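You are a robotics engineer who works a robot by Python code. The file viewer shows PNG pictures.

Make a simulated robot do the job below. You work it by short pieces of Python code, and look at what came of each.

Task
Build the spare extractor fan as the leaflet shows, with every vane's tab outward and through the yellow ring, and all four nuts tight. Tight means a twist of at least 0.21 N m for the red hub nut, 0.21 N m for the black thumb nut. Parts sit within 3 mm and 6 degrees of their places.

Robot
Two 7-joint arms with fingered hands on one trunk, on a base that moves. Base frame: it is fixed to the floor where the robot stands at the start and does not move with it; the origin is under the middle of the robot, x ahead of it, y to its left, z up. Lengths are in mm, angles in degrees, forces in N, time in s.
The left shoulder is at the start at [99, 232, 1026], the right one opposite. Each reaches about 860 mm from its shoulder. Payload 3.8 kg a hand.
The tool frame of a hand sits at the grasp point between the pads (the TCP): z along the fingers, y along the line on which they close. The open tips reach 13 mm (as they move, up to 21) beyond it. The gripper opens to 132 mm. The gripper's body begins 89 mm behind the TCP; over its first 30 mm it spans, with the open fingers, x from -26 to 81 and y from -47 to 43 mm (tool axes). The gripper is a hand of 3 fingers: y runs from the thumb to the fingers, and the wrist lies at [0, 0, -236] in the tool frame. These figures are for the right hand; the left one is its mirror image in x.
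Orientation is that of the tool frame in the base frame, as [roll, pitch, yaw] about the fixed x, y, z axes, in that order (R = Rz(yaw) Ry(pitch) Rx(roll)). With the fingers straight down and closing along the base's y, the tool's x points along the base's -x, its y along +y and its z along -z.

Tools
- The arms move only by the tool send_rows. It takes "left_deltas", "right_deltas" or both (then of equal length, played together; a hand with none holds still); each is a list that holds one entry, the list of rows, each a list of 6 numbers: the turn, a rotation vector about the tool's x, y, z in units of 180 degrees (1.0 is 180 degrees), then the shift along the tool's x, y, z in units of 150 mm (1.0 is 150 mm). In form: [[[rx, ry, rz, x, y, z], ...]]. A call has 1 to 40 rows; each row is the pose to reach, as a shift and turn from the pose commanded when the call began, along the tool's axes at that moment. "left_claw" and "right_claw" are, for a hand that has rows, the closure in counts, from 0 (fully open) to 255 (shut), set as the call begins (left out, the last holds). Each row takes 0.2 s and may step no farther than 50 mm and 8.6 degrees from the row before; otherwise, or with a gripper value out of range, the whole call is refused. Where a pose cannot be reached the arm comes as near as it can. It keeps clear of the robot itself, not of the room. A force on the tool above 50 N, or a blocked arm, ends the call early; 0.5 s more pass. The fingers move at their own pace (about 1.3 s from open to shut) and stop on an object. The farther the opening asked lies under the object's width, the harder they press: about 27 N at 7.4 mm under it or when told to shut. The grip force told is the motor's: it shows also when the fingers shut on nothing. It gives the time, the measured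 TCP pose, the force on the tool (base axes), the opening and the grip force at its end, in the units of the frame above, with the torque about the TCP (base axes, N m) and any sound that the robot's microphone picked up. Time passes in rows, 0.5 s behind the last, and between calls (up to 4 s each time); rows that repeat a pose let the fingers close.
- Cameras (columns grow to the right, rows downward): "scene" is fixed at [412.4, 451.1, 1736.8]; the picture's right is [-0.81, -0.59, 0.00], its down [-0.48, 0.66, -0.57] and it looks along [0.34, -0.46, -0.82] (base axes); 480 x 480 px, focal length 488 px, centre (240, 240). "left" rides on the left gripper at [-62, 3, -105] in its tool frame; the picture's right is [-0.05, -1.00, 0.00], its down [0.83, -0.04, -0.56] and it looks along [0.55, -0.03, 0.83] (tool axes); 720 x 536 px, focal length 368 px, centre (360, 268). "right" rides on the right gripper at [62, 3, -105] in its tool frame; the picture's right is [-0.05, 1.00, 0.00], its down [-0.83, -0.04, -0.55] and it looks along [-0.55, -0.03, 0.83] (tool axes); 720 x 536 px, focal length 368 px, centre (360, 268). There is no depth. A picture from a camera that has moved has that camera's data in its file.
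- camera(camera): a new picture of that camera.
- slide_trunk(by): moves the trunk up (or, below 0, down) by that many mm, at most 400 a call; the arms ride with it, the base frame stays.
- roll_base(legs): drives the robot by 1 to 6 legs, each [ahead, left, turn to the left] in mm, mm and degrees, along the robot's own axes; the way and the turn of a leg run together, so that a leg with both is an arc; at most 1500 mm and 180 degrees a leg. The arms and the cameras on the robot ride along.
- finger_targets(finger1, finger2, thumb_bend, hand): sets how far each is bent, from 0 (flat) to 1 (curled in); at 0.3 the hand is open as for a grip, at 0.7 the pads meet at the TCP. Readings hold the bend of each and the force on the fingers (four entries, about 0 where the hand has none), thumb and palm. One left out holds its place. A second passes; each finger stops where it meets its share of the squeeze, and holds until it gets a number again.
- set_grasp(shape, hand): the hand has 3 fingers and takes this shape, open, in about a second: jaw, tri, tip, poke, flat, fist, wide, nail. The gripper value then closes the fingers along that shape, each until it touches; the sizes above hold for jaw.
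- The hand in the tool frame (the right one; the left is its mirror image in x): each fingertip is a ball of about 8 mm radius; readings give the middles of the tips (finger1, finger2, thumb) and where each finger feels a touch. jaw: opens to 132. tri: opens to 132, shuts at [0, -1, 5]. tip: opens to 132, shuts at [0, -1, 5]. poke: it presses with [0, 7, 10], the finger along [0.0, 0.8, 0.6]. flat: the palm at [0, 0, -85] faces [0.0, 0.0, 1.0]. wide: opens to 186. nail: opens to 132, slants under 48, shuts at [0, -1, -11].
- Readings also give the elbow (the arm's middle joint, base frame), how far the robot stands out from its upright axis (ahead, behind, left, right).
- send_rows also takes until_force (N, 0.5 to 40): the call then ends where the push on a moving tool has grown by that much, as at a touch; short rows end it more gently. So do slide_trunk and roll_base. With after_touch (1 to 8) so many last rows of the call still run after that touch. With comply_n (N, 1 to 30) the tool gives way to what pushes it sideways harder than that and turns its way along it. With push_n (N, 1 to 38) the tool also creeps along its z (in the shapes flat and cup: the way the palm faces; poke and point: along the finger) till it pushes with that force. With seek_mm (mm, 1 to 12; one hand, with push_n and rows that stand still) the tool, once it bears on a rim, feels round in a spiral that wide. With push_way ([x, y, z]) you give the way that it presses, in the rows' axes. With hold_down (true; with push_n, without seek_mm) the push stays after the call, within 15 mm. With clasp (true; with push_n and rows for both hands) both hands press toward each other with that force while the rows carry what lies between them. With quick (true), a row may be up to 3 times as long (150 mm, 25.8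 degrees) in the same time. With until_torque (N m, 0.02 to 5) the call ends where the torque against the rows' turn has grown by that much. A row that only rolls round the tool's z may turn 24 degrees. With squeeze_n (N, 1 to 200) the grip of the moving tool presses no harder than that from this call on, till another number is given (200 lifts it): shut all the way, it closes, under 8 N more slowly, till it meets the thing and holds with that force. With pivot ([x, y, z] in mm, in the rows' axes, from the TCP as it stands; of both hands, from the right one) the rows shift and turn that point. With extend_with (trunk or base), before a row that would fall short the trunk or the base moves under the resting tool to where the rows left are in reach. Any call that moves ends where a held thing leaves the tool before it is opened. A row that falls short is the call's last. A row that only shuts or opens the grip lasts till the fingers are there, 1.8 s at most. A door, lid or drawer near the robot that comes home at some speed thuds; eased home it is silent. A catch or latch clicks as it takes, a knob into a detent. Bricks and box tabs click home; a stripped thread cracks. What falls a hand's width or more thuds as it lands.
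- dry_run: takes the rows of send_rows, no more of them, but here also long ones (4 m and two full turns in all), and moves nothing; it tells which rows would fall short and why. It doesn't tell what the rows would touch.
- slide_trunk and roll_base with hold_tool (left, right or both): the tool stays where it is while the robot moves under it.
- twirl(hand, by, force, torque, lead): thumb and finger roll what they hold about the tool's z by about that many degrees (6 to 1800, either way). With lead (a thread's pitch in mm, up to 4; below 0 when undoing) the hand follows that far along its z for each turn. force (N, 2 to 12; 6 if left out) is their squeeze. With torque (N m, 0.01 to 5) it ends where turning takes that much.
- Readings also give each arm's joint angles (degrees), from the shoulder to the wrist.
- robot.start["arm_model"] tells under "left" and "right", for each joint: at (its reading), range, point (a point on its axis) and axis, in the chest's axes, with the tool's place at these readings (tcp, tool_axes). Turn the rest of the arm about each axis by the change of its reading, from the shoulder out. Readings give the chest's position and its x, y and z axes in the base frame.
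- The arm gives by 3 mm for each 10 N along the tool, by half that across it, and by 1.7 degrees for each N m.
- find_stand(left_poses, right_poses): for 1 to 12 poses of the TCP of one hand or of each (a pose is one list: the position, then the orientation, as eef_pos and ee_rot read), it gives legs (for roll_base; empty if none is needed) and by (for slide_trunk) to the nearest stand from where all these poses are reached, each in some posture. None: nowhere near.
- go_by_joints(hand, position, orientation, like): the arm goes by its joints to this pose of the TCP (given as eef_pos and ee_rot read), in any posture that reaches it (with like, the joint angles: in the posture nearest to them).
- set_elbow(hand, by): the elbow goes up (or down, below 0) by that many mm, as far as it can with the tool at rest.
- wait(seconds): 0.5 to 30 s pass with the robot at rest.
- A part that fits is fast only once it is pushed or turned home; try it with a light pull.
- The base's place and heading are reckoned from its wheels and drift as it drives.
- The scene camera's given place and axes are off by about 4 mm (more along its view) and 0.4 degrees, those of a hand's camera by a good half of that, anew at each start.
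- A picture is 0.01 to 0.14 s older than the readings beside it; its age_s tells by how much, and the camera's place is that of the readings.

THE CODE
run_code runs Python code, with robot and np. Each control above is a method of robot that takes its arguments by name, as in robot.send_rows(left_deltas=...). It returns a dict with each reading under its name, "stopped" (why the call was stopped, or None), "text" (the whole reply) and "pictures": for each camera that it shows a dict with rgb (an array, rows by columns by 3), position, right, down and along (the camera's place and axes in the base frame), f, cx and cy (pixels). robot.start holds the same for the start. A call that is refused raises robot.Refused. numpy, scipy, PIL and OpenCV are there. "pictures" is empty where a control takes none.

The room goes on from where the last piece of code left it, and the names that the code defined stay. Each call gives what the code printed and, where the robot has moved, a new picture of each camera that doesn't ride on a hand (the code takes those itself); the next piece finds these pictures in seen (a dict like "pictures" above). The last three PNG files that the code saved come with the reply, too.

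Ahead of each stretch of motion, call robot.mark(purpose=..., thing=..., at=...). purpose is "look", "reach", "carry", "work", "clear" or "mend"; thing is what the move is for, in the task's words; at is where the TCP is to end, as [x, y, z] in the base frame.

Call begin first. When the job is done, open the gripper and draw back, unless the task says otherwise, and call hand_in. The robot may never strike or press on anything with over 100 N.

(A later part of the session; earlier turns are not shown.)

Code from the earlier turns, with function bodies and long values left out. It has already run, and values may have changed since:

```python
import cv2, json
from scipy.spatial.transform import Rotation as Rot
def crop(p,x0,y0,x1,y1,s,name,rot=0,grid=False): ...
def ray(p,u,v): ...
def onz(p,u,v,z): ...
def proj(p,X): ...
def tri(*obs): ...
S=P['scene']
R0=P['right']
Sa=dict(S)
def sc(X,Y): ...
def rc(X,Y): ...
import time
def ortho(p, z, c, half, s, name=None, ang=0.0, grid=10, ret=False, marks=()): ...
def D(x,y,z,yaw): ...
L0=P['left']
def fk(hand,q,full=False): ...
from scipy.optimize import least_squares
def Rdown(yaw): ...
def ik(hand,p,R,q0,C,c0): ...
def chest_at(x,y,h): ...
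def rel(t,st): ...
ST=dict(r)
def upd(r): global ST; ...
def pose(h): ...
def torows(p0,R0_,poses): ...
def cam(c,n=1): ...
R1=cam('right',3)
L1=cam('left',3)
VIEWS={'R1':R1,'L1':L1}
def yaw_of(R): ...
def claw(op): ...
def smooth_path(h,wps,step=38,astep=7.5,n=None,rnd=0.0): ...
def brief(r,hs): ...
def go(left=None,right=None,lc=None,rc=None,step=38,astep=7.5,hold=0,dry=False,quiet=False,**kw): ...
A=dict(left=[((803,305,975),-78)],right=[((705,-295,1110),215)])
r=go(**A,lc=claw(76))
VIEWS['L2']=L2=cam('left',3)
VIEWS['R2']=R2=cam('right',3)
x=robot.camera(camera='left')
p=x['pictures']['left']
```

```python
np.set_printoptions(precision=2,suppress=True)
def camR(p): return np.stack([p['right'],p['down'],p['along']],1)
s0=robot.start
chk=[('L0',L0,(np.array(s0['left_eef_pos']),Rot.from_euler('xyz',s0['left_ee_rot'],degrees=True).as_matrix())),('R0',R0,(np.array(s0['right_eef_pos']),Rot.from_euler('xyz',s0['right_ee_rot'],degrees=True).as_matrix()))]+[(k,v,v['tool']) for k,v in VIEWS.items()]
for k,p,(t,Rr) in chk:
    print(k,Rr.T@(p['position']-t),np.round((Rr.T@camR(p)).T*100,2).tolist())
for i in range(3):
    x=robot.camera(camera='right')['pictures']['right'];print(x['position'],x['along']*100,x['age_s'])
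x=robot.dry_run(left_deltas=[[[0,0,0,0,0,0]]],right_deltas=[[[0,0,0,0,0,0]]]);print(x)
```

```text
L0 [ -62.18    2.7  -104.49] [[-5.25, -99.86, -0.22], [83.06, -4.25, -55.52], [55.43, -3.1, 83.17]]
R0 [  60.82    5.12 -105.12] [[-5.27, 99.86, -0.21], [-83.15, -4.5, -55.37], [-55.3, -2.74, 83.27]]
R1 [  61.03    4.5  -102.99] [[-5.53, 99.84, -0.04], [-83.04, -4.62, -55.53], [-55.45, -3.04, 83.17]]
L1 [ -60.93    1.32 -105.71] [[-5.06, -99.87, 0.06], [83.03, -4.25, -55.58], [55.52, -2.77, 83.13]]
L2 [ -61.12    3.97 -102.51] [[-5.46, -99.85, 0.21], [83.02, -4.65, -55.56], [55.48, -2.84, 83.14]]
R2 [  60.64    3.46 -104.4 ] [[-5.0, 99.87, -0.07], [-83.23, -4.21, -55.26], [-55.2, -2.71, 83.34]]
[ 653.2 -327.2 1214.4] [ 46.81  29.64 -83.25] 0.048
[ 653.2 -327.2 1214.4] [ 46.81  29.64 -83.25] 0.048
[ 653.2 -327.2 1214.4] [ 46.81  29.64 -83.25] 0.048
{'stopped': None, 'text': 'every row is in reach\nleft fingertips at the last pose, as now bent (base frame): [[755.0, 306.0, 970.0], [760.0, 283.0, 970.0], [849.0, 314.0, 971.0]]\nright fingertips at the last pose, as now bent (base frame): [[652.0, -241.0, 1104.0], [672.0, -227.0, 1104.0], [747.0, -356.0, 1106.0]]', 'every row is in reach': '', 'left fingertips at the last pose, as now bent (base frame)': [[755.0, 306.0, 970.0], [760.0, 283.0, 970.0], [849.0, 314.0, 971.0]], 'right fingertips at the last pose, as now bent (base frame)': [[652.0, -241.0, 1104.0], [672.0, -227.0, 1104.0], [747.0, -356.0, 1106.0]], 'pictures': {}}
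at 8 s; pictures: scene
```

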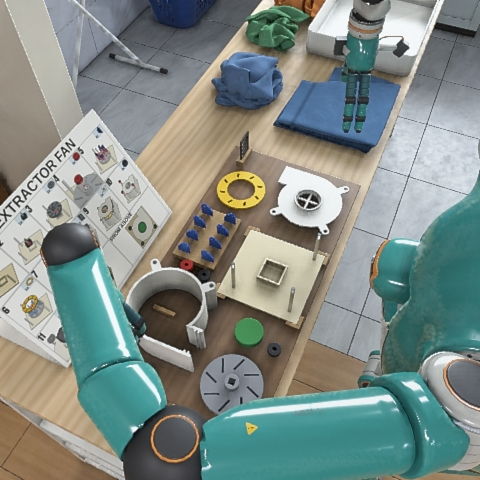

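```python
rng=np.random.default_rng(0)
def getcmd(h,n=10,verbose=False):
    ds=[];obs=[]
    key=h+' fingertips at the last pose, as now bent (base frame)'
    for i in range(n):
        d=rng.uniform(-4,4,3)
        rv=np.radians([rng.uniform(-12,12),rng.uniform(-12,12),(-1)**i*rng.uniform(20,80)])
        x=robot.dry_run(**{h+'_deltas':[[list(map(float,np.r_[rv/np.pi,d/150]))]]})
        if 'every row is in reach' not in x['text'] or key not in x: continue
        ds.append((d,Rot.from_rotvec(rv).as_matrix()));obs.append(np.array(x[key]))
    for d in ([50,0,-30],[-50,0,-30],[0,50,-30],[0,-50,-30]):
        d=np.array(d)+rng.uniform(-1,1,3)
        x=robot.dry_run(**{h+'_deltas':[[list(map(float,np.r_[0,0,0,d/150]))]]})
        if 'every row is in reach' not in x['text'] or key not in x: continue
        ds.append((d,np.eye(3)));obs.append(np.array(x[key]))
    p0,Rq=pose(h);t0=np.array(ST[h+'_fingertips'])
    def res(x):
        Rr=Rq@Rot.from_rotvec(x[3:6]/300).as_matrix();t=t0+x[6:].reshape(3,3)
        e=[(p0+x[:3]+(d+t@Rd.T)@Rr.T-o).ravel() for (d,Rd),o in zip(ds,obs)]
        return np.r_[np.concatenate(e)/0.29,x[6:]/0.6,x[3:6]/3,x[:3]/20]
    s=least_squares(res,np.zeros(15));x=s.x
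    if verbose: print(h,len(ds),'rms',np.std(s.fun[:len(ds)*9])*0.29,'dp',x[:3],'drot',np.degrees(x[3:6]/300),'dtips',x[6:])
    return p0+x[:3],Rq@Rot.from_rotvec(x[3:6]/300).as_matrix()
t=time.time()
for h in ('left','left','right','right'):
    p,Rr=getcmd(h,verbose=True);print(p,Rot.from_matrix(Rr).as_euler('xyz',degrees=True))
print(time.time()-t)
```

```text
left 14 rms 0.2923207314417464 dp [ 0.71  1.51 -1.39] drot [-0.11  0.13 -0.3 ] dtips [ 0.03 -0.03  1.14  0.43 -0.14 -0.33  0.02 -0.33 -0.46]
[802.71 303.81 975.51] [-179.91   -0.03  -78.  ]
left 14 rms 0.29568754482666065 dp [ 0.76  1.45 -1.63] drot [-0.12  0.29 -0.47] dtips [-0.14 -0.1   0.9   0.3  -0.03 -0.45  0.14 -0.18 -0.64]
[802.76 303.75 975.27] [-179.92   -0.19  -77.83]
right 14 rms 0.26874493342252614 dp [-0.55  0.19 -0.57] drot [ 0.25  0.14 -0.02] dtips [ 0.13  0.52  0.18 -0.27 -0.5   0.34 -0.2   0.63  0.08]
[ 704.35 -294.81 1109.53] [-179.85   -0.04 -144.98]
right 14 rms 0.27834061927202963 dp [-0.5   0.04 -0.63] drot [ 0.17  0.04 -0.01] dtips [ 0.06  0.64  0.17 -0.07 -0.44  0.34 -0.45  0.7  -0.11]
[ 704.4  -294.96 1109.47] [-179.93    0.06 -144.99]
3.892728805541992
at 8 s; pictures: scene
```

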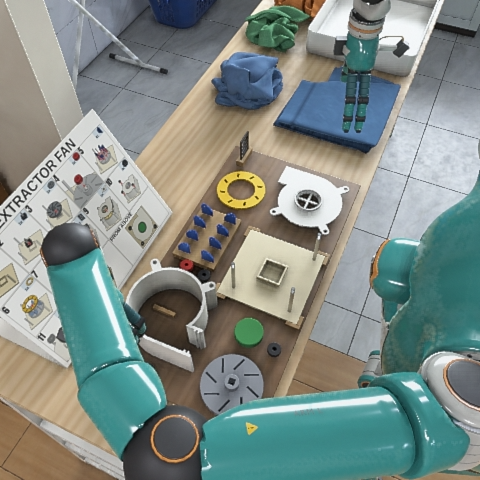

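```python
CMD={'left':(np.array([802.7,303.8,975.4]),Rot.from_euler('xyz',[-179.95,-0.05,-77.95],degrees=True).as_matrix()),
     'right':(np.array([704.4,-294.9,1109.5]),Rot.from_euler('xyz',[-179.92,0,-145.0],degrees=True).as_matrix())}
def orth(M):
    u,s,v=np.linalg.svd(M);return u@v
M0={'right':(np.array([61.5,3.2,-104.7]),orth(np.array([[-5.25,99.86,-0.08],[-83.1,-4.42,-55.43],[-55.38,-2.85,83.22]]).T))}
M0['left']=(M0['right'][0]*[-1,1,1],orth(np.array([[-5.25,-99.86,0.08],[83.1,-4.42,-55.43],[55.38,-2.85,83.22]]).T))
MT={h:M0[h] for h in M0}   # calibrated mounts
def setcam(p,tool=None,mount=None):
    t,Rr=tool if tool is not None else p['tool'];mp,mR=mount if mount is not None else MT[p['hand']]
    q=dict(p);Rc=Rr@mR
    q['position']=t+Rr@mp;q['right'],q['down'],q['along']=Rc.T
    return q
def tool_from_cam(p):
    mp,mR=M0[p['hand']];Rr=orth(p['rawR'])@mR.T;return p['rawp']-Rr@mp,Rr
def fuse(poses,ws):
    ws=np.array(ws,float)/sum(ws)
    return sum(w*p[0] for w,p in zip(ws,poses)),orth(sum(w*p[1] for w,p in zip(ws,poses)))
for k,v in VIEWS.items():
    v['rawp']=v['position'].copy();v['rawR']=camR(v);v['meas']=v['tool']
    tc=tool_from_cam(v);print(k,tc[0],Rot.from_matrix(tc[1]).as_euler('xyz',degrees=True),v['meas'][0])
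    if k=='L2': v['tool']=fuse([tc,CMD['left']],[1,2])
    elif k=='R2': v['tool']=fuse([tc,v['meas'],CMD['right']],[1,1,2])
    else: v['tool']=fuse([tc,v['meas']],[1,1])
def blob(p,u,v,r,dark=True,fr=0.5):
    g=p['rgb'].astype(float).mean(2)
    for it in range(3):
        x0,y0=int(u-r),int(v-r);w=g[y0:y0+2*int(r)+2,x0:x0+2*int(r)+2]
        if not dark:w=255-w
        lo=np.percentile(w,4);hi=np.percentile(w,75)
        a=np.clip((hi-w)/(hi-lo),0,1);m=(a>fr).astype(np.uint8)
        n,lab=cv2.connectedComponents(m);ys,xs=np.nonzero(m);j=np.argmin((xs+x0+.5-u)**2+(ys+y0+.5-v)**2);m=(lab==lab[ys[j],xs[j]]).astype(np.uint8)
        m2=cv2.dilate(m,np.ones((3,3),np.uint8));a=np.clip((a-fr+0.25)/0.5,0,1)*m2
        Y,X=np.mgrid[:w.shape[0],:w.shape[1]];u=(a*X).sum()/a.sum()+x0+.5;v=(a*Y).sum()/a.sum()+y0+.5
    return u,v
crop(L1,170,5,325,170,8,'a.png',grid=10)
crop(L2,0,65,160,260,7,'b.png',grid=10)
crop(R1,620,0,720,145,8,'c.png',grid=10)
```

```text
R1 [ 666.77 -131.44 1160.95] [ 179.93   -0.04 -170.36] [ 666.4 -132.6 1162.6]
L1 [ 623.57  124.81 1100.21] [-179.98   -0.19 -170.31] [ 624.   126.7 1099.1]
L2 [801.34 301.64 974.79] [-179.87    0.02  -78.19] [802.  302.3 976.9]
R2 [ 705.19 -294.29 1109.67] [ 179.9    -0.02 -144.86] [ 704.9 -295.  1110.1]
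at 8 s; pictures: a.png, b.png, c.png
```

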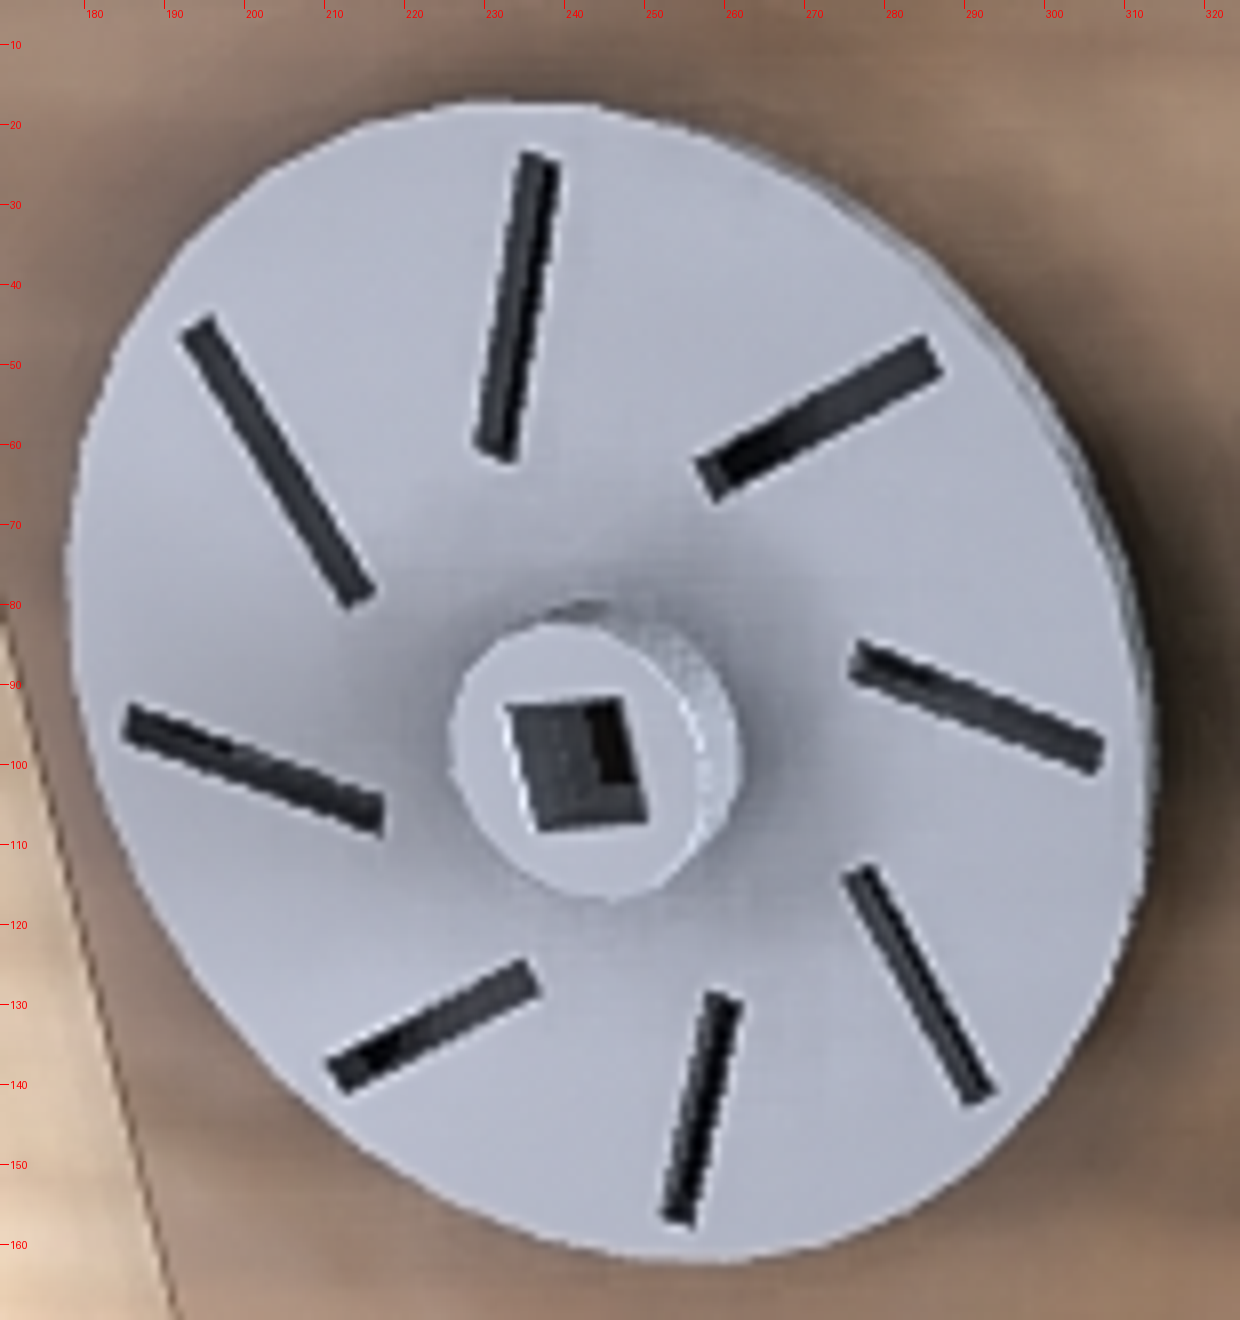

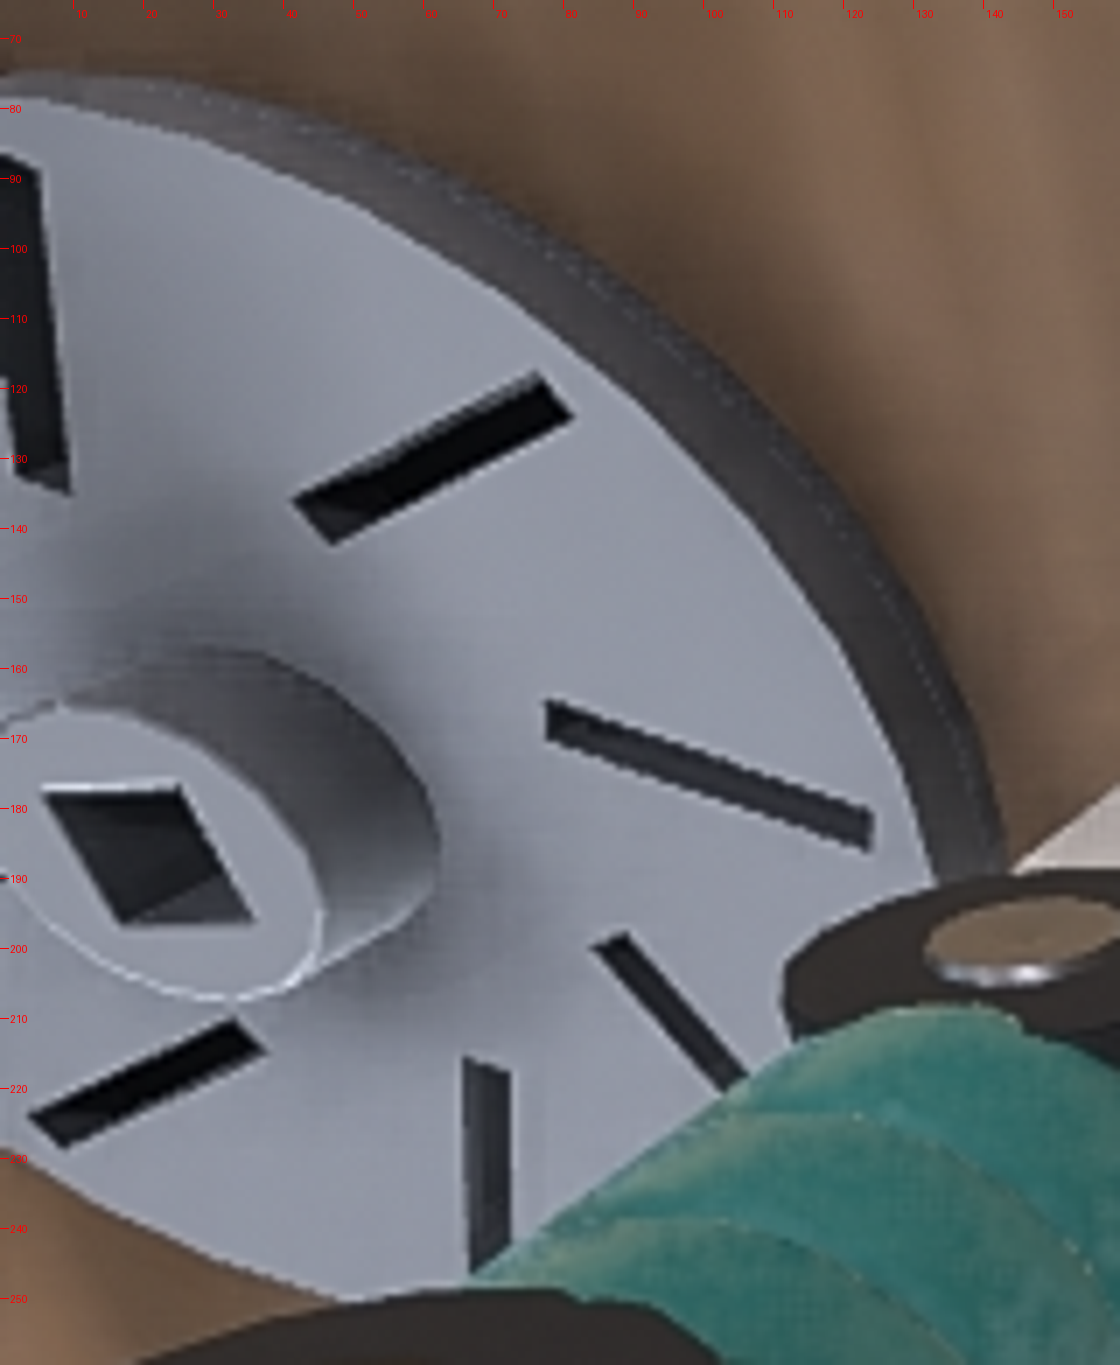

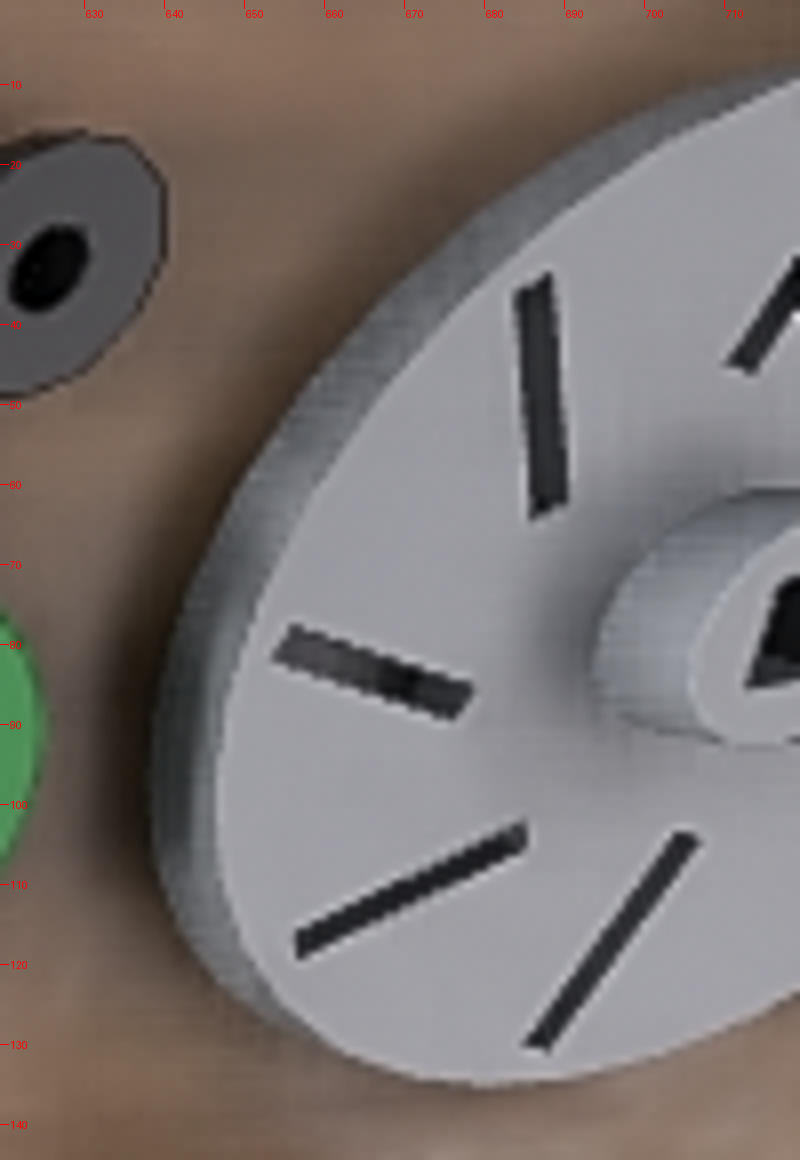

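```python
OBS=[]  # (view, landmark, u, v, sigma)
def add(view,d,s=2,x0=0,y0=0,sig=0.4,snap=None):
    for k,(X,Y) in d.items():
        u,v=X/s+x0,Y/s+y0
        if snap:
            u2,v2=blob(VIEWS[view],u,v,snap)
            if np.hypot(u2-u,v2-v)>1.6: print('snap',view,k,u2-u,v2-v)
            else: u,v=u2,v2
        OBS.append((view,k,u,v,sig))
VIEWS['S']=dict(Sa,hand='scene');
add('L1',dict(s0o=(542,157),s0i=(495,455),s1o=(933,355),s1i=(706,480),s2o=(1101,758),s2i=(855,659),s3o=(981,1099),s3i=(859,870),s4o=(677,1222),s4i=(725,997),s5o=(336,1079),s5i=(534,977),s6o=(127,721),s6i=(384,818),s7o=(195,323),s7i=(361,602)),8,170,5,0.3)
add('L2',dict(s0o=(871,831),s0i=(546,720),s7o=(556,395),s7i=(311,523),s6i=(43,486),s1i=(609,939),s2i=(487,1064),s3o=(46,1131),s3i=(251,1034)),7,0,65,0.3)
add('R1',dict(s0i=(686,835),s0o=(537,1047),s1i=(527,833),s1o=(296,945),s2i=(464,701),s2o=(283,642),s3i=(549,513),s3o=(533,283),s4i=(740,370)),8,620,0,0.3)
add('S',dict(s0o=(620,1050),s0i=(620,1113),s1o=(716,1055),s1i=(671,1099),s2o=(782,1124),s2i=(717,1125),s3o=(780,1224),s3i=(729,1177),s4o=(703,1294),s4i=(703,1224),s5o=(601,1287),s5i=(650,1238),s6o=(536,1210),s6i=(603,1210),s7o=(546,1112),s7i=(590,1158)),4.5,85,125,0.5)
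add('L2',dict(h3=(822,491),h2=(773,816),h1=(427,804),n3=(550,249)),snap=11)
add('L1',dict(n2=(711,300)),snap=8)
add('R1',dict(n2=(1252,67),n1=(1005,452),red=(987,513)),snap=7)
add('R1',{f'r{i}':q for i,q in enumerate([(614,569),(568,550),(548,510),(567,468),(617,455),(665,478),(682,520),(660,557)])},snap=7)
add('R2',{f'r{i}':q for i,q in enumerate([(690,613),(657,579),(663,534),(709,504),(766,512),(797,551),(786,595),(742,619)])},snap=7)
add('S',{f'r{i}':q for i,q in enumerate([(634,252),(690,227),(750,237),(787,278),(773,328),(717,355),(653,343),(619,300)])},4.5,85,125,0.5,snap=4)
add('S',dict(h1=(568,722),h2=(314,617),h3=(142,877),n1=(535,673),n2=(852,1005),n3=(281,1102),red=(457,627),covA=(1172,288),covB=(1081,477),covC=(848,389)),4.5,85,125,0.4,snap=4)
add('R1',dict(covA=(348,154),covB=(621,133),covC=(651,375),p1=(784,131),p2=(1139,107),p3=(1071,406),k0=(860,199),k1=(963,192),k2=(954,293),k3=(861,301),c1=(733,72),c2=(1105,33),c3=(757,408),cross=(520,281)),sig=0.7)
add('R2',dict(covA=(702,105),covB=(978,232),covC=(851,456),p1=(1211,345),c1=(1099,232),c3=(920,524),cross=(792,315)),sig=0.7)
add('L1',dict(p1=(1306,371),p2=(951,354),covB=(1349,305),k0=(1130,208),k1=(1011,205),k2=(1037,68),k3=(1167,71),c1=(1207,342),c2=(852,337)),sig=0.7)
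add('L2',dict(p3=(372,937),covC=(488,982)),sig=0.8)
add('S',dict(p1=(1053,492),p2=(935,738),p3=(665,625),c1=(1080,593),c2=(951,895),c3=(748,473),cross=(1003,340)),4.5,85,125,0.8)
def BA(verbose=True,use=None,fixmount=()):
    global LM
    obs=[o for o in OBS if use is None or o[0] in use]
    cnt={}
    for o in obs: cnt.setdefault(o[1],[]).append(o)
    obs=[o for o in obs if len(cnt[o[1]])>1];names=sorted({o[1] for o in obs});vs=sorted({o[0] for o in obs})
    def view(k,xv,xm):
        v=VIEWS[k]
        if v['hand']=='scene':
            q=dict(v);q['position']=S['position']+xv[:3];q['right'],q['down'],q['along']=(Rot.from_rotvec(np.radians(xv[3:])).as_matrix()@camR(S)).T;return q
        m=xm[:6] if v['hand']=='left' else xm[6:];mp,mR=M0[v['hand']];t,Rr=v['tool']
        return setcam(v,(t+xv[:3],Rot.from_rotvec(np.radians(xv[3:])).as_matrix()@Rr),(mp+m[:3],mR@Rot.from_rotvec(np.radians(m[3:])).as_matrix()))
    X0=np.array([tri(*[(view(o[0],np.zeros(6),np.zeros(12)),o[2],o[3]) for o in cnt[n]])[0] for n in names])
    ni={n:i for i,n in enumerate(names)};byv={k:[o for o in obs if o[0]==k] for k in vs}
    arr={k:(np.array([ni[o[1]] for o in byv[k]]),np.array([o[2:4] for o in byv[k]]),np.array([o[4] for o in byv[k]])) for k in vs}
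    def res(x):
        xm=x[:12];X=X0+x[12+6*len(vs):].reshape(-1,3);e=[]
        for i,k in enumerate(vs):
            xv=x[12+6*i:18+6*i];q=view(k,xv,xm);a=arr[k]
            e.append(((proj(q,X[a[0]])-a[1])/a[2][:,None]).ravel())
        for i,k in enumerate(vs):
            xv=x[12+6*i:18+6*i];e.append(xv/([10]*3+[.7]*3 if k=='S' else [.6]*3+[.1]*3))
        e.append(xm/([2,2,2,.25,.25,.25]*2))
        return np.concatenate(e)
    s=least_squares(res,np.zeros(12+6*len(vs)+3*len(names)),loss='soft_l1',f_scale=2);x=s.x
    cov=np.sqrt(np.diag(np.linalg.inv(s.jac.T@s.jac)))
    LM={n:X0[i]+x[12+6*len(vs)+3*i:][:3] for i,n in enumerate(names)}
    for h,m in (('left',x[:6]),('right',x[6:12])): MT[h]=(M0[h][0]+m[:3],M0[h][1]@Rot.from_rotvec(np.radians(m[3:])).as_matrix())
    for i,k in enumerate(vs):
        q=view(k,x[12+6*i:18+6*i],x[:12])
        for f in('position','right','down','along'): VIEWS[k][f]=q[f]
        a=arr[k];e=proj(q,np.array([LM[n] for n in names])[a[0]])-a[1]
        if verbose: print(k,'d',x[12+6*i:18+6*i],'rms',e.std().round(2),[(byv[k][j][1],e[j]) for j in range(len(e)) if np.linalg.norm(e[j])>1.2])
    if verbose: print('mount',x[:12],'\n+-',cov[:12])
BA()
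for k,v in LM.items(): print(k,v)
```

```text
L1 d [-0.05  0.15 -0.12 -0.01 -0.01 -0.03] rms 0.27 []
L2 d [ 0.1  -0.09  0.02  0.01 -0.02  0.03] rms 0.24 []
R1 d [ 0.27 -0.11 -0.1  -0.01 -0.    0.01] rms 0.26 []
R2 d [-0.33  0.06  0.17  0.02  0.03  0.03] rms 0.29 []
S d [-1.23  0.95 11.51  0.39 -0.03  0.5 ] rms 7.41 [('s0o', array([-17.04,  13.37])), ('s0i', array([-6.68,  9.56])), ('s1o', array([-21.7 ,  -1.27])), ('s1i', array([-11.91,   2.87])), ('s2o', array([-14.92, -15.36])), ('s2i', array([-10.76,  -5.72])), ('s3o', array([  0.02, -22.14])), ('s3i', array([ -3.49, -11.64])), ('s4o', array([19.42, -0.22])), ('s4i', array([  5.16, -10.38])), ('s5o', array([21.92, -0.11])), ('s5i', array([11.5 , -0.12])), ('s6o', array([13.87,  0.01])), ('s6i', array([9.87, 5.28])), ('s7o', array([-2.95, 21.17])), ('s7i', array([ 2.52, 10.84]))]
mount [ 1.66  0.78  1.19  0.07  0.1   0.13 -0.22  0.79 -0.76  0.07  0.32 -0.17] 
+- [0.98 1.04 1.61 0.16 0.16 0.15 1.47 1.56 1.59 0.17 0.17 0.16]
c1 [ 614.76 -129.49  837.26]
c2 [576.77  47.2  837.88]
c3 [791.12 -90.17 834.41]
covA [ 673.28 -320.56  843.92]
covB [ 647.1  -182.12  844.13]
covC [ 773.31 -158.83  844.5 ]
cross [ 726.68 -234.38  845.14]
h1 [742.34 109.24 908.16]
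h2 [867.6  135.66 908.35]
h3 [837.65 273.99 911.69]
k0 [662.95 -54.98 844.56]
k1 [652.57  -1.81 844.85]
k2 [703.64   9.7  843.24]
k3 [714.21 -42.27 845.25]
n1 [796.83  71.65 845.93]
n2 [581.35 120.61 845.54]
n3 [750.2  298.57 845.76]
p1 [ 629.75 -107.15  929.17]
p2 [604.88  31.14 929.18]
p3 [730.91  53.53 929.3 ]
r0 [ 926.66 -173.88  836.27]
r1 [ 913.52 -206.61  836.6 ]
r2 [ 881.53 -221.06  836.05]
r3 [ 848.74 -208.22  836.03]
r4 [ 834.18 -175.95  836.47]
r5 [ 847.6  -142.98  835.59]
r6 [ 879.63 -128.67  835.94]
r7 [ 912.46 -141.59  835.7 ]
red [843.61  74.75 845.38]
s0i [631.21 239.21 845.16]
s0o [659.13 235.61 845.26]
s1i [633.66 217.5  845.06]
s1o [650.48 195.33 844.18]
s2i [619.77 200.12 844.56]
s2o [615.77 172.6  844.19]
s3i [598.04 197.68 844.77]
s3o [575.61 180.79 844.67]
s4i [580.63 212.15 843.97]
s4o [537.67 224.52 802.46]
s5i [575.49 236.06 835.52]
s5o [562.3  255.12 847.82]
s6i [592.34 250.52 845.76]
s6o [605.59 263.37 884.62]
s7i [614.21 253.11 845.75]
s7o [636.68 270.12 845.8 ]
at 8 s; pictures: none, as the robot has not moved
```

```python
OBS=[((o[0],f's{(int(o[1][1])+1)%8}{o[1][2]}')+o[2:]) if o[0]=='S' and o[1][0]=='s' else o for o in OBS]
add('L2',dict(mtip=(542,722)),9,320,65,0.4)
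BA()
for k,v in LM.items(): print(k,v)
crop(Sa,95,335,140,385,22,'a.png',grid=5)
```

```text
L1 d [-0.09  0.11 -0.18 -0.   -0.02 -0.  ] rms 0.22 []
L2 d [ 0.13 -0.04  0.09 -0.   -0.01 -0.  ] rms 0.18 []
R1 d [ 0.32 -0.2  -0.02 -0.02  0.01 -0.01] rms 0.27 []
R2 d [-0.37  0.12  0.09  0.03  0.03  0.06] rms 0.26 []
S d [-0.78  3.99  6.41  0.18 -0.17  0.29] rms 0.23 []
mount [ 1.54  0.11  1.09  0.06  0.07  0.07 -0.61  0.5  -0.83  0.11  0.34 -0.17] 
+- [0.97 1.02 1.6  0.16 0.16 0.14 1.48 1.54 1.59 0.17 0.17 0.16]
c1 [ 614.94 -129.68  837.31]
c2 [576.98  46.98 838.02]
c3 [790.96 -90.51 834.92]
covA [ 673.3  -320.65  844.09]
covB [ 647.29 -182.27  844.06]
covC [ 773.28 -159.08  844.8 ]
cross [ 726.66 -234.53  845.6 ]
h1 [742.73 108.95 908.16]
h2 [868.59 134.39 907.41]
h3 [839.19 272.5  908.59]
k0 [663.18 -55.23 844.5 ]
k1 [652.77  -2.06 844.9 ]
k2 [703.84   9.45 843.2 ]
k3 [714.45 -42.52 845.12]
n1 [796.81  71.16 846.33]
n2 [581.56 120.34 845.8 ]
n3 [750.64 298.64 845.94]
p1 [ 629.98 -107.32  929.25]
p2 [605.13  30.9  929.27]
p3 [731.22  53.25 929.39]
r0 [ 925.82 -174.21  837.36]
r1 [ 912.71 -206.84  837.7 ]
r2 [ 880.89 -221.24  837.08]
r3 [ 848.28 -208.43  836.91]
r4 [ 833.82 -176.22  837.24]
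r5 [ 847.2  -143.32  836.35]
r6 [ 879.09 -129.07  836.79]
r7 [ 911.74 -141.99  836.68]
red [843.41  74.12 845.99]
s0i [631.27 239.14 844.96]
s0o [659.19 235.51 844.98]
s1i [633.72 217.37 844.9 ]
s1o [650.67 194.87 844.77]
s2i [619.93 199.89 844.64]
s2o [616.08 172.08 845.01]
s3i [598.16 197.45 844.86]
s3o [575.73 180.53 844.84]
s4i [580.91 211.25 845.14]
s4o [552.84 215.03 844.96]
s5i [577.94 233.3  844.4 ]
s5o [561.1  255.69 844.79]
s6i [591.93 250.33 845.13]
s6o [595.93 278.27 845.29]
s7i [613.93 252.93 845.14]
s7o [636.58 270.05 845.3 ]
at 8 s; pictures: a.png
```

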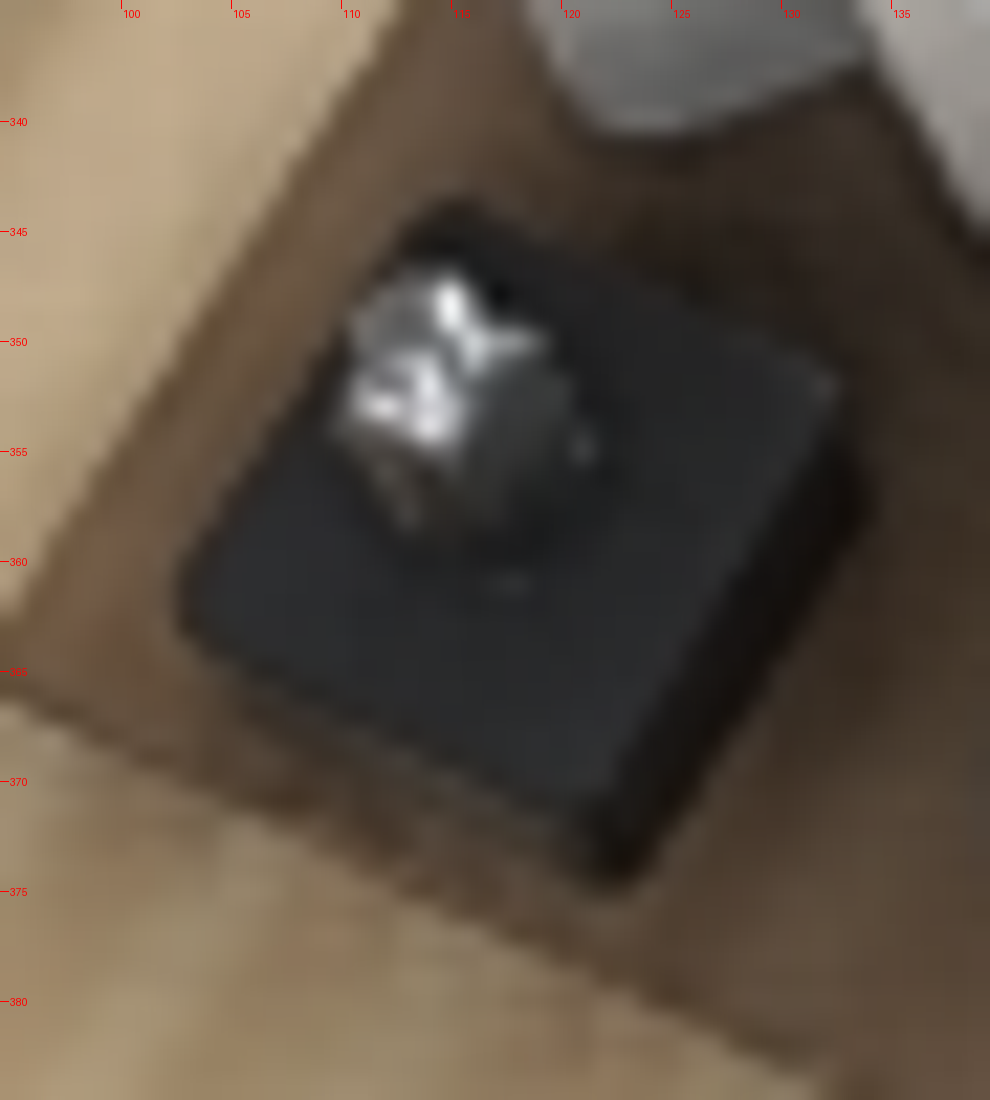

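```python
V=VIEWS
def q(view,X,Y,s=2,x0=0,y0=0): return (V[view],X/s+x0,Y/s+y0)
for a,b in (((440,190),(800,895)),((850,375),(168,855)),((600,830),(192,150)),((160,620),(893,196)),((400,320),(542,722))):
    print(tri(q('S',*a,22,95,335),q('L2',*b,9,320,65)))
for z in (849,851,853):
    c=np.array([onz(*q('L2',*b,9,320,65),z) for b in ((800,895),(168,855),(192,150),(893,196))]);print(z,c.mean(0),np.linalg.norm(c-np.roll(c,1,0),axis=1),np.degrees(np.arctan2(*(c[0]-c[1]+c[3]-c[2])[1::-1])))
K=np.array([LM['k%d'%i] for i in range(4)]);print(K.mean(0),np.degrees(np.arctan2(*(K[3]-K[0]+K[2]-K[1])[1::-1])))
ortho(V['L1'],844.7,K.mean(0),40,12,'a.png',ang=12.3,grid=5)
ortho(V['L2'],851,(812,312),40,12,'b.png',ang=12.3,grid=5)
ortho(V['L1'],845,(606,225),70,8,'c.png',ang=12.3,grid=10)
```

```text
(array([835.71, 297.89, 850.98]), [array([-0.,  0.]), array([0., 0.])])
(array([792.55, 290.11, 855.16]), [array([-0.1,  0.2]), array([0.1, 0.9])])
(array([783.96, 331.62, 849.37]), [array([-0.2,  0.2]), array([-0.3,  1.1])])
(array([826.58, 340.92, 852.01]), [array([-0.1,  0.1]), array([-0.3,  0.6])])
(array([809.42, 315.65, 894.79]), [array([ 0. , -0.1]), array([ 0. , -0.4])])
849 [809.96 314.78 849.  ] [44.52 44.43 44.29 44.07] 11.41477616361013
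851 [809.75 315.18 851.  ] [44.13 44.04 43.91 43.68] 11.414776163610194
853 [809.55 315.58 853.  ] [43.75 43.65 43.52 43.3 ] 11.414776163610158
[683.56 -22.59 844.43] 13.317845176198741
at 8 s; pictures: a.png, b.png, c.png
```

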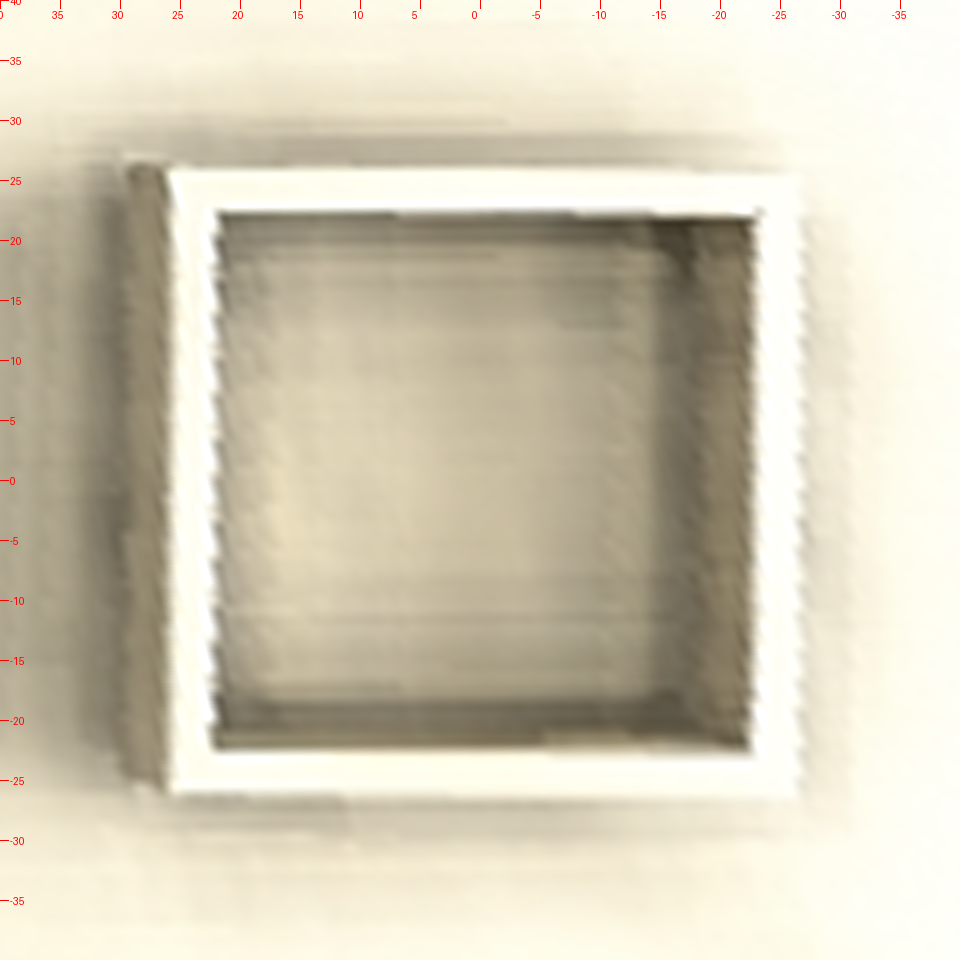

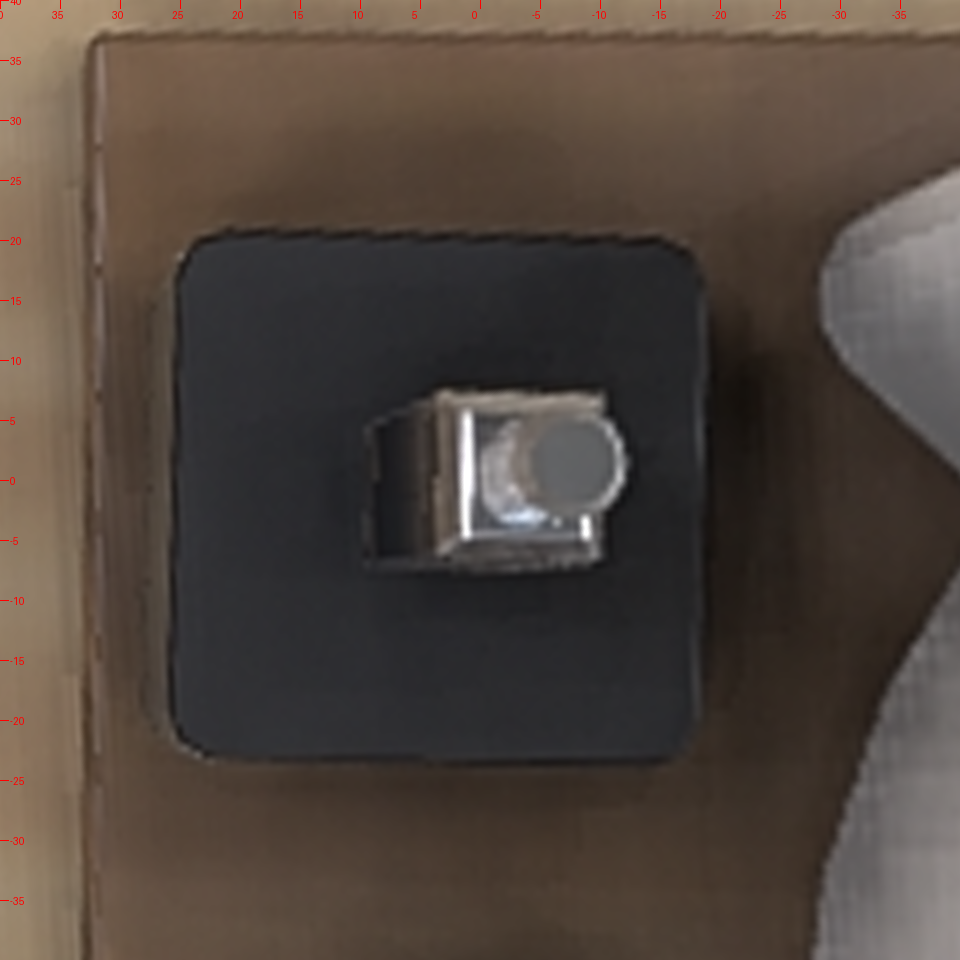

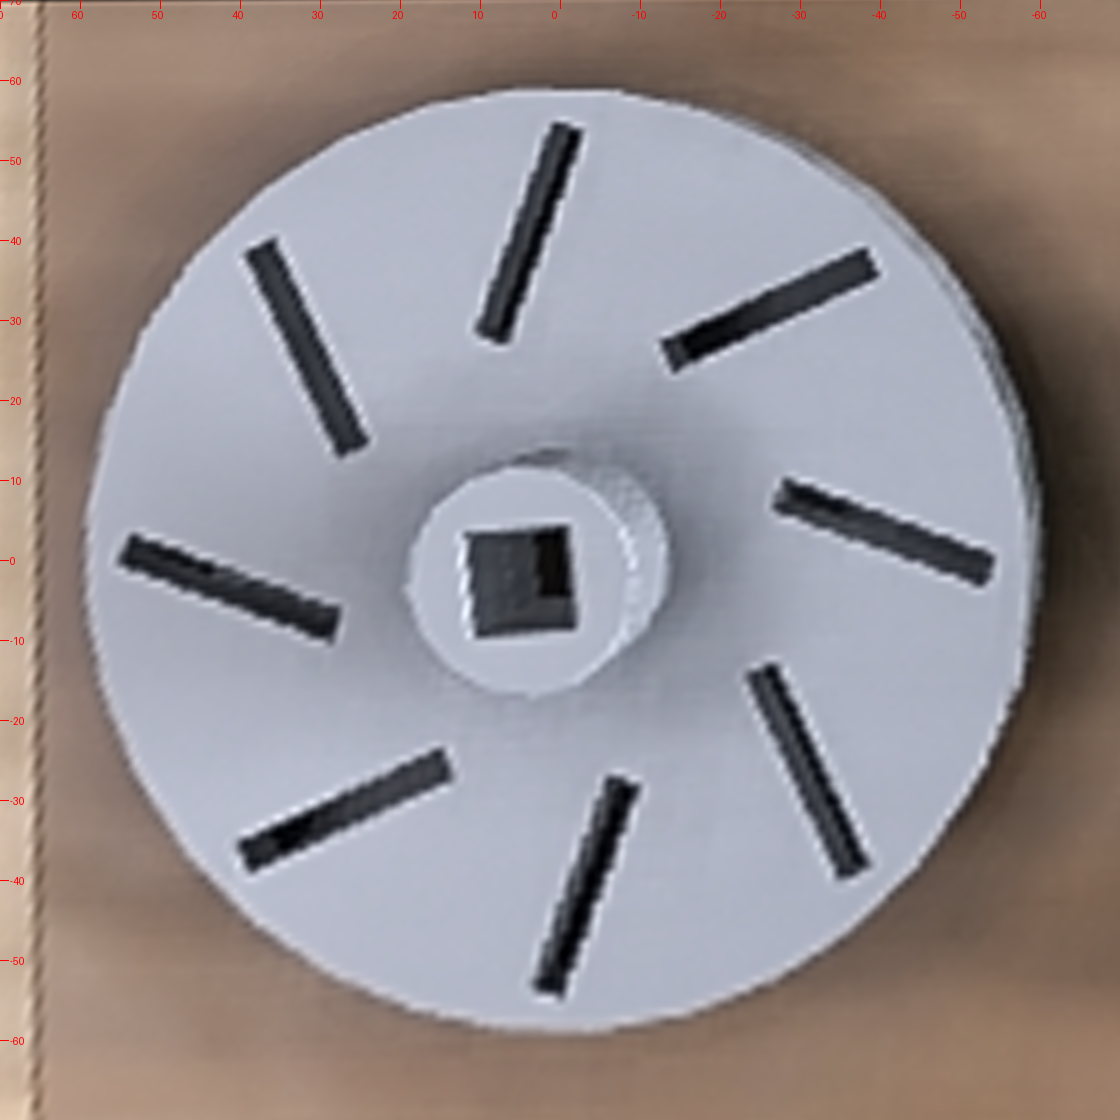

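```python
def measured(h): return np.array(ST[h+'_eef_pos'],float),Rot.from_euler('xyz',ST[h+'_ee_rot'],degrees=True).as_matrix()
def pose(h): return CMD[h]
def getcmd(h,n=12):
    ds=[];obs=[]
    key=h+' fingertips at the last pose, as now bent (base frame)'
    for i in range(n):
        d=rng.uniform(-4,4,3)+[0,0,-30]
        rv=np.radians([rng.uniform(-15,15),rng.uniform(-15,15),(-1)**i*rng.uniform(10,80)])
        if i%3==0: d=d+np.r_[rng.uniform(-50,50,2),0]
        x=robot.dry_run(**{h+'_deltas':[[list(map(float,np.r_[rv/np.pi,d/150]))]]})
        if 'every row is in reach' not in x['text'] or key not in x: continue
        ds.append((d,Rot.from_rotvec(rv).as_matrix()));obs.append(np.array(x[key]))
    p0,Rq=measured(h);t0=np.array(ST[h+'_fingertips'])
    if len(ds)<3: print('getcmd poor');return p0,Rq
    def res(x):
        Rr=Rq@Rot.from_rotvec(x[3:6]/300).as_matrix();t=t0+x[6:].reshape(3,3)
        e=[(p0+x[:3]+(d+t@Rd.T)@Rr.T-o).ravel() for (d,Rd),o in zip(ds,obs)]
        return np.r_[np.concatenate(e)/0.29,x[6:]/0.5,x[3:6]/3,x[:3]/20]
    s=least_squares(res,np.zeros(15));x=s.x
    return p0+x[:3],Rq@Rot.from_rotvec(x[3:6]/300).as_matrix()
def eul(R): return Rot.from_matrix(R).as_euler('xyz',degrees=True)
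def resync(h,keepR=True):
    p,Rr=getcmd(h)
    if keepR and np.degrees(Rot.from_matrix(CMD[h][1].T@Rr).magnitude())<0.45: Rr=CMD[h][1]
    CMD[h]=(p,Rr)
def brief(r,hs):
    for h in hs:
        print(h,'pos',r[h+'_eef_pos'],'rot',r[h+'_ee_rot'],'err',(measured(h)[0]-CMD[h][0]).round(1),'F',r[h+'_wrist_force'],'T',r[h+'_torque'],'open',r[h+'_opening'],'grip',r[h+'_finger_force'])
    extra=[l for l in r['text'].split('\n') if not l.startswith(('left_','right_','trunk tr','robot x','stands out','chest ','left joints allow','right joints allow'))]
    print('  ',extra,'| stopped:',r['stopped'])
SPECIAL=('until_force','push_n','comply_n','until_torque','seek_mm')
def play(paths,lc=None,rc=None,quiet=False,dry=False,**kw):
    args={h+'_deltas':[torows(*pose(h),p)] for h,p in paths.items()}
    if dry:
        x=robot.dry_run(**args);print(len(list(paths.values())[0]),x['text'].split('\n')[0] if 'every row is in' in x['text'] else x['text']);return x
    if lc is not None: args['left_claw']=lc
    if rc is not None: args['right_claw']=rc
    r=upd(robot.send_rows(**args,**kw))
    for h,p in paths.items():
        CMD[h]=(np.array(p[-1][0],float),p[-1][1])
        if r['stopped'] or any(k in kw for k in SPECIAL) or np.linalg.norm(measured(h)[0]-CMD[h][0])>5: resync(h)
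    if not quiet or r['stopped']: brief(r,paths)
    return r
def go(left=None,right=None,step=38,astep=7.5,hold=0,**kw):
    W={h:w for h,w in (('left',left),('right',right)) if w is not None}
    W={h:[((w[0],Rdown(w[1])) if np.isscalar(w[1]) else w) for w in ws] for h,ws in W.items()}
    N=max(len(smooth_path(h,w,step,astep)) for h,w in W.items())
    paths={}
    for h,w in W.items():
        path=smooth_path(h,w,step,astep,n=N);paths[h]=path+[path[-1]]*hold
    return play(paths,**kw)
def grip(h,c,n=1,**kw):
    r=play({h:[CMD[h]]*n},**{h[0]+'c':c},**kw)
    print('   tips',r[h+'_fingertips'],'ff',r[h+'_finger forces'],{k:v for k,v in r.items() if 'touch' in k})
    return r
def cam(c,name=None,n=3):
    ps=[robot.camera(camera=c)['pictures'][c] for i in range(n)]
    p=dict(ps[-1]);p['rgb']=np.mean([q['rgb'].astype(float) for q in ps],0).round().astype(np.uint8)
    p['hand']=c
    if c=='scene':
        for f in('position','right','down','along'): p[f]=VIEWS['S'][f]
    else:
        p['rawp']=p['position'].copy();p['rawR']=camR(p);p['meas']=measured(c);p['cmd']=CMD[c];tc=tool_from_cam(p)
        p['tool']=fuse([tc,p['meas'],CMD[c]],[1,0.7,1.0 if np.linalg.norm(tc[0]-CMD[c][0])<3 else 0.01]);p=setcam(p)
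        print('cam',name,'tool',p['tool'][0],'camerr',(tc[0]-CMD[c][0]).round(1))
    if name: VIEWS[name]=p
    return p
robot.mark(purpose="reach",thing="motor",at=[809.7,315.3,851])
r=go(left=[((809.9,315.6,915),-78.6),((809.9,315.6,851),-78.6)],lc=claw(57),step=30)
L3=cam('left','L3');crop(L3,0,0,720,536,2,'a.png')
```

```text
left pos [809.8, 314.5, 851.5] rot [180.0, 0.0, -78.7] err [-0.1 -1.1  0.5] F [-0.2, -0.5, 0.1] T [-0.02, -0.03, -0.01] open 56.5 grip 0.2
   ['clock: 10.1'] | stopped: None
cam L3 tool [809.5  314.82 850.96] camerr [-1.  -1.3 -0.5]
at 10 s; pictures: scene, a.png
```

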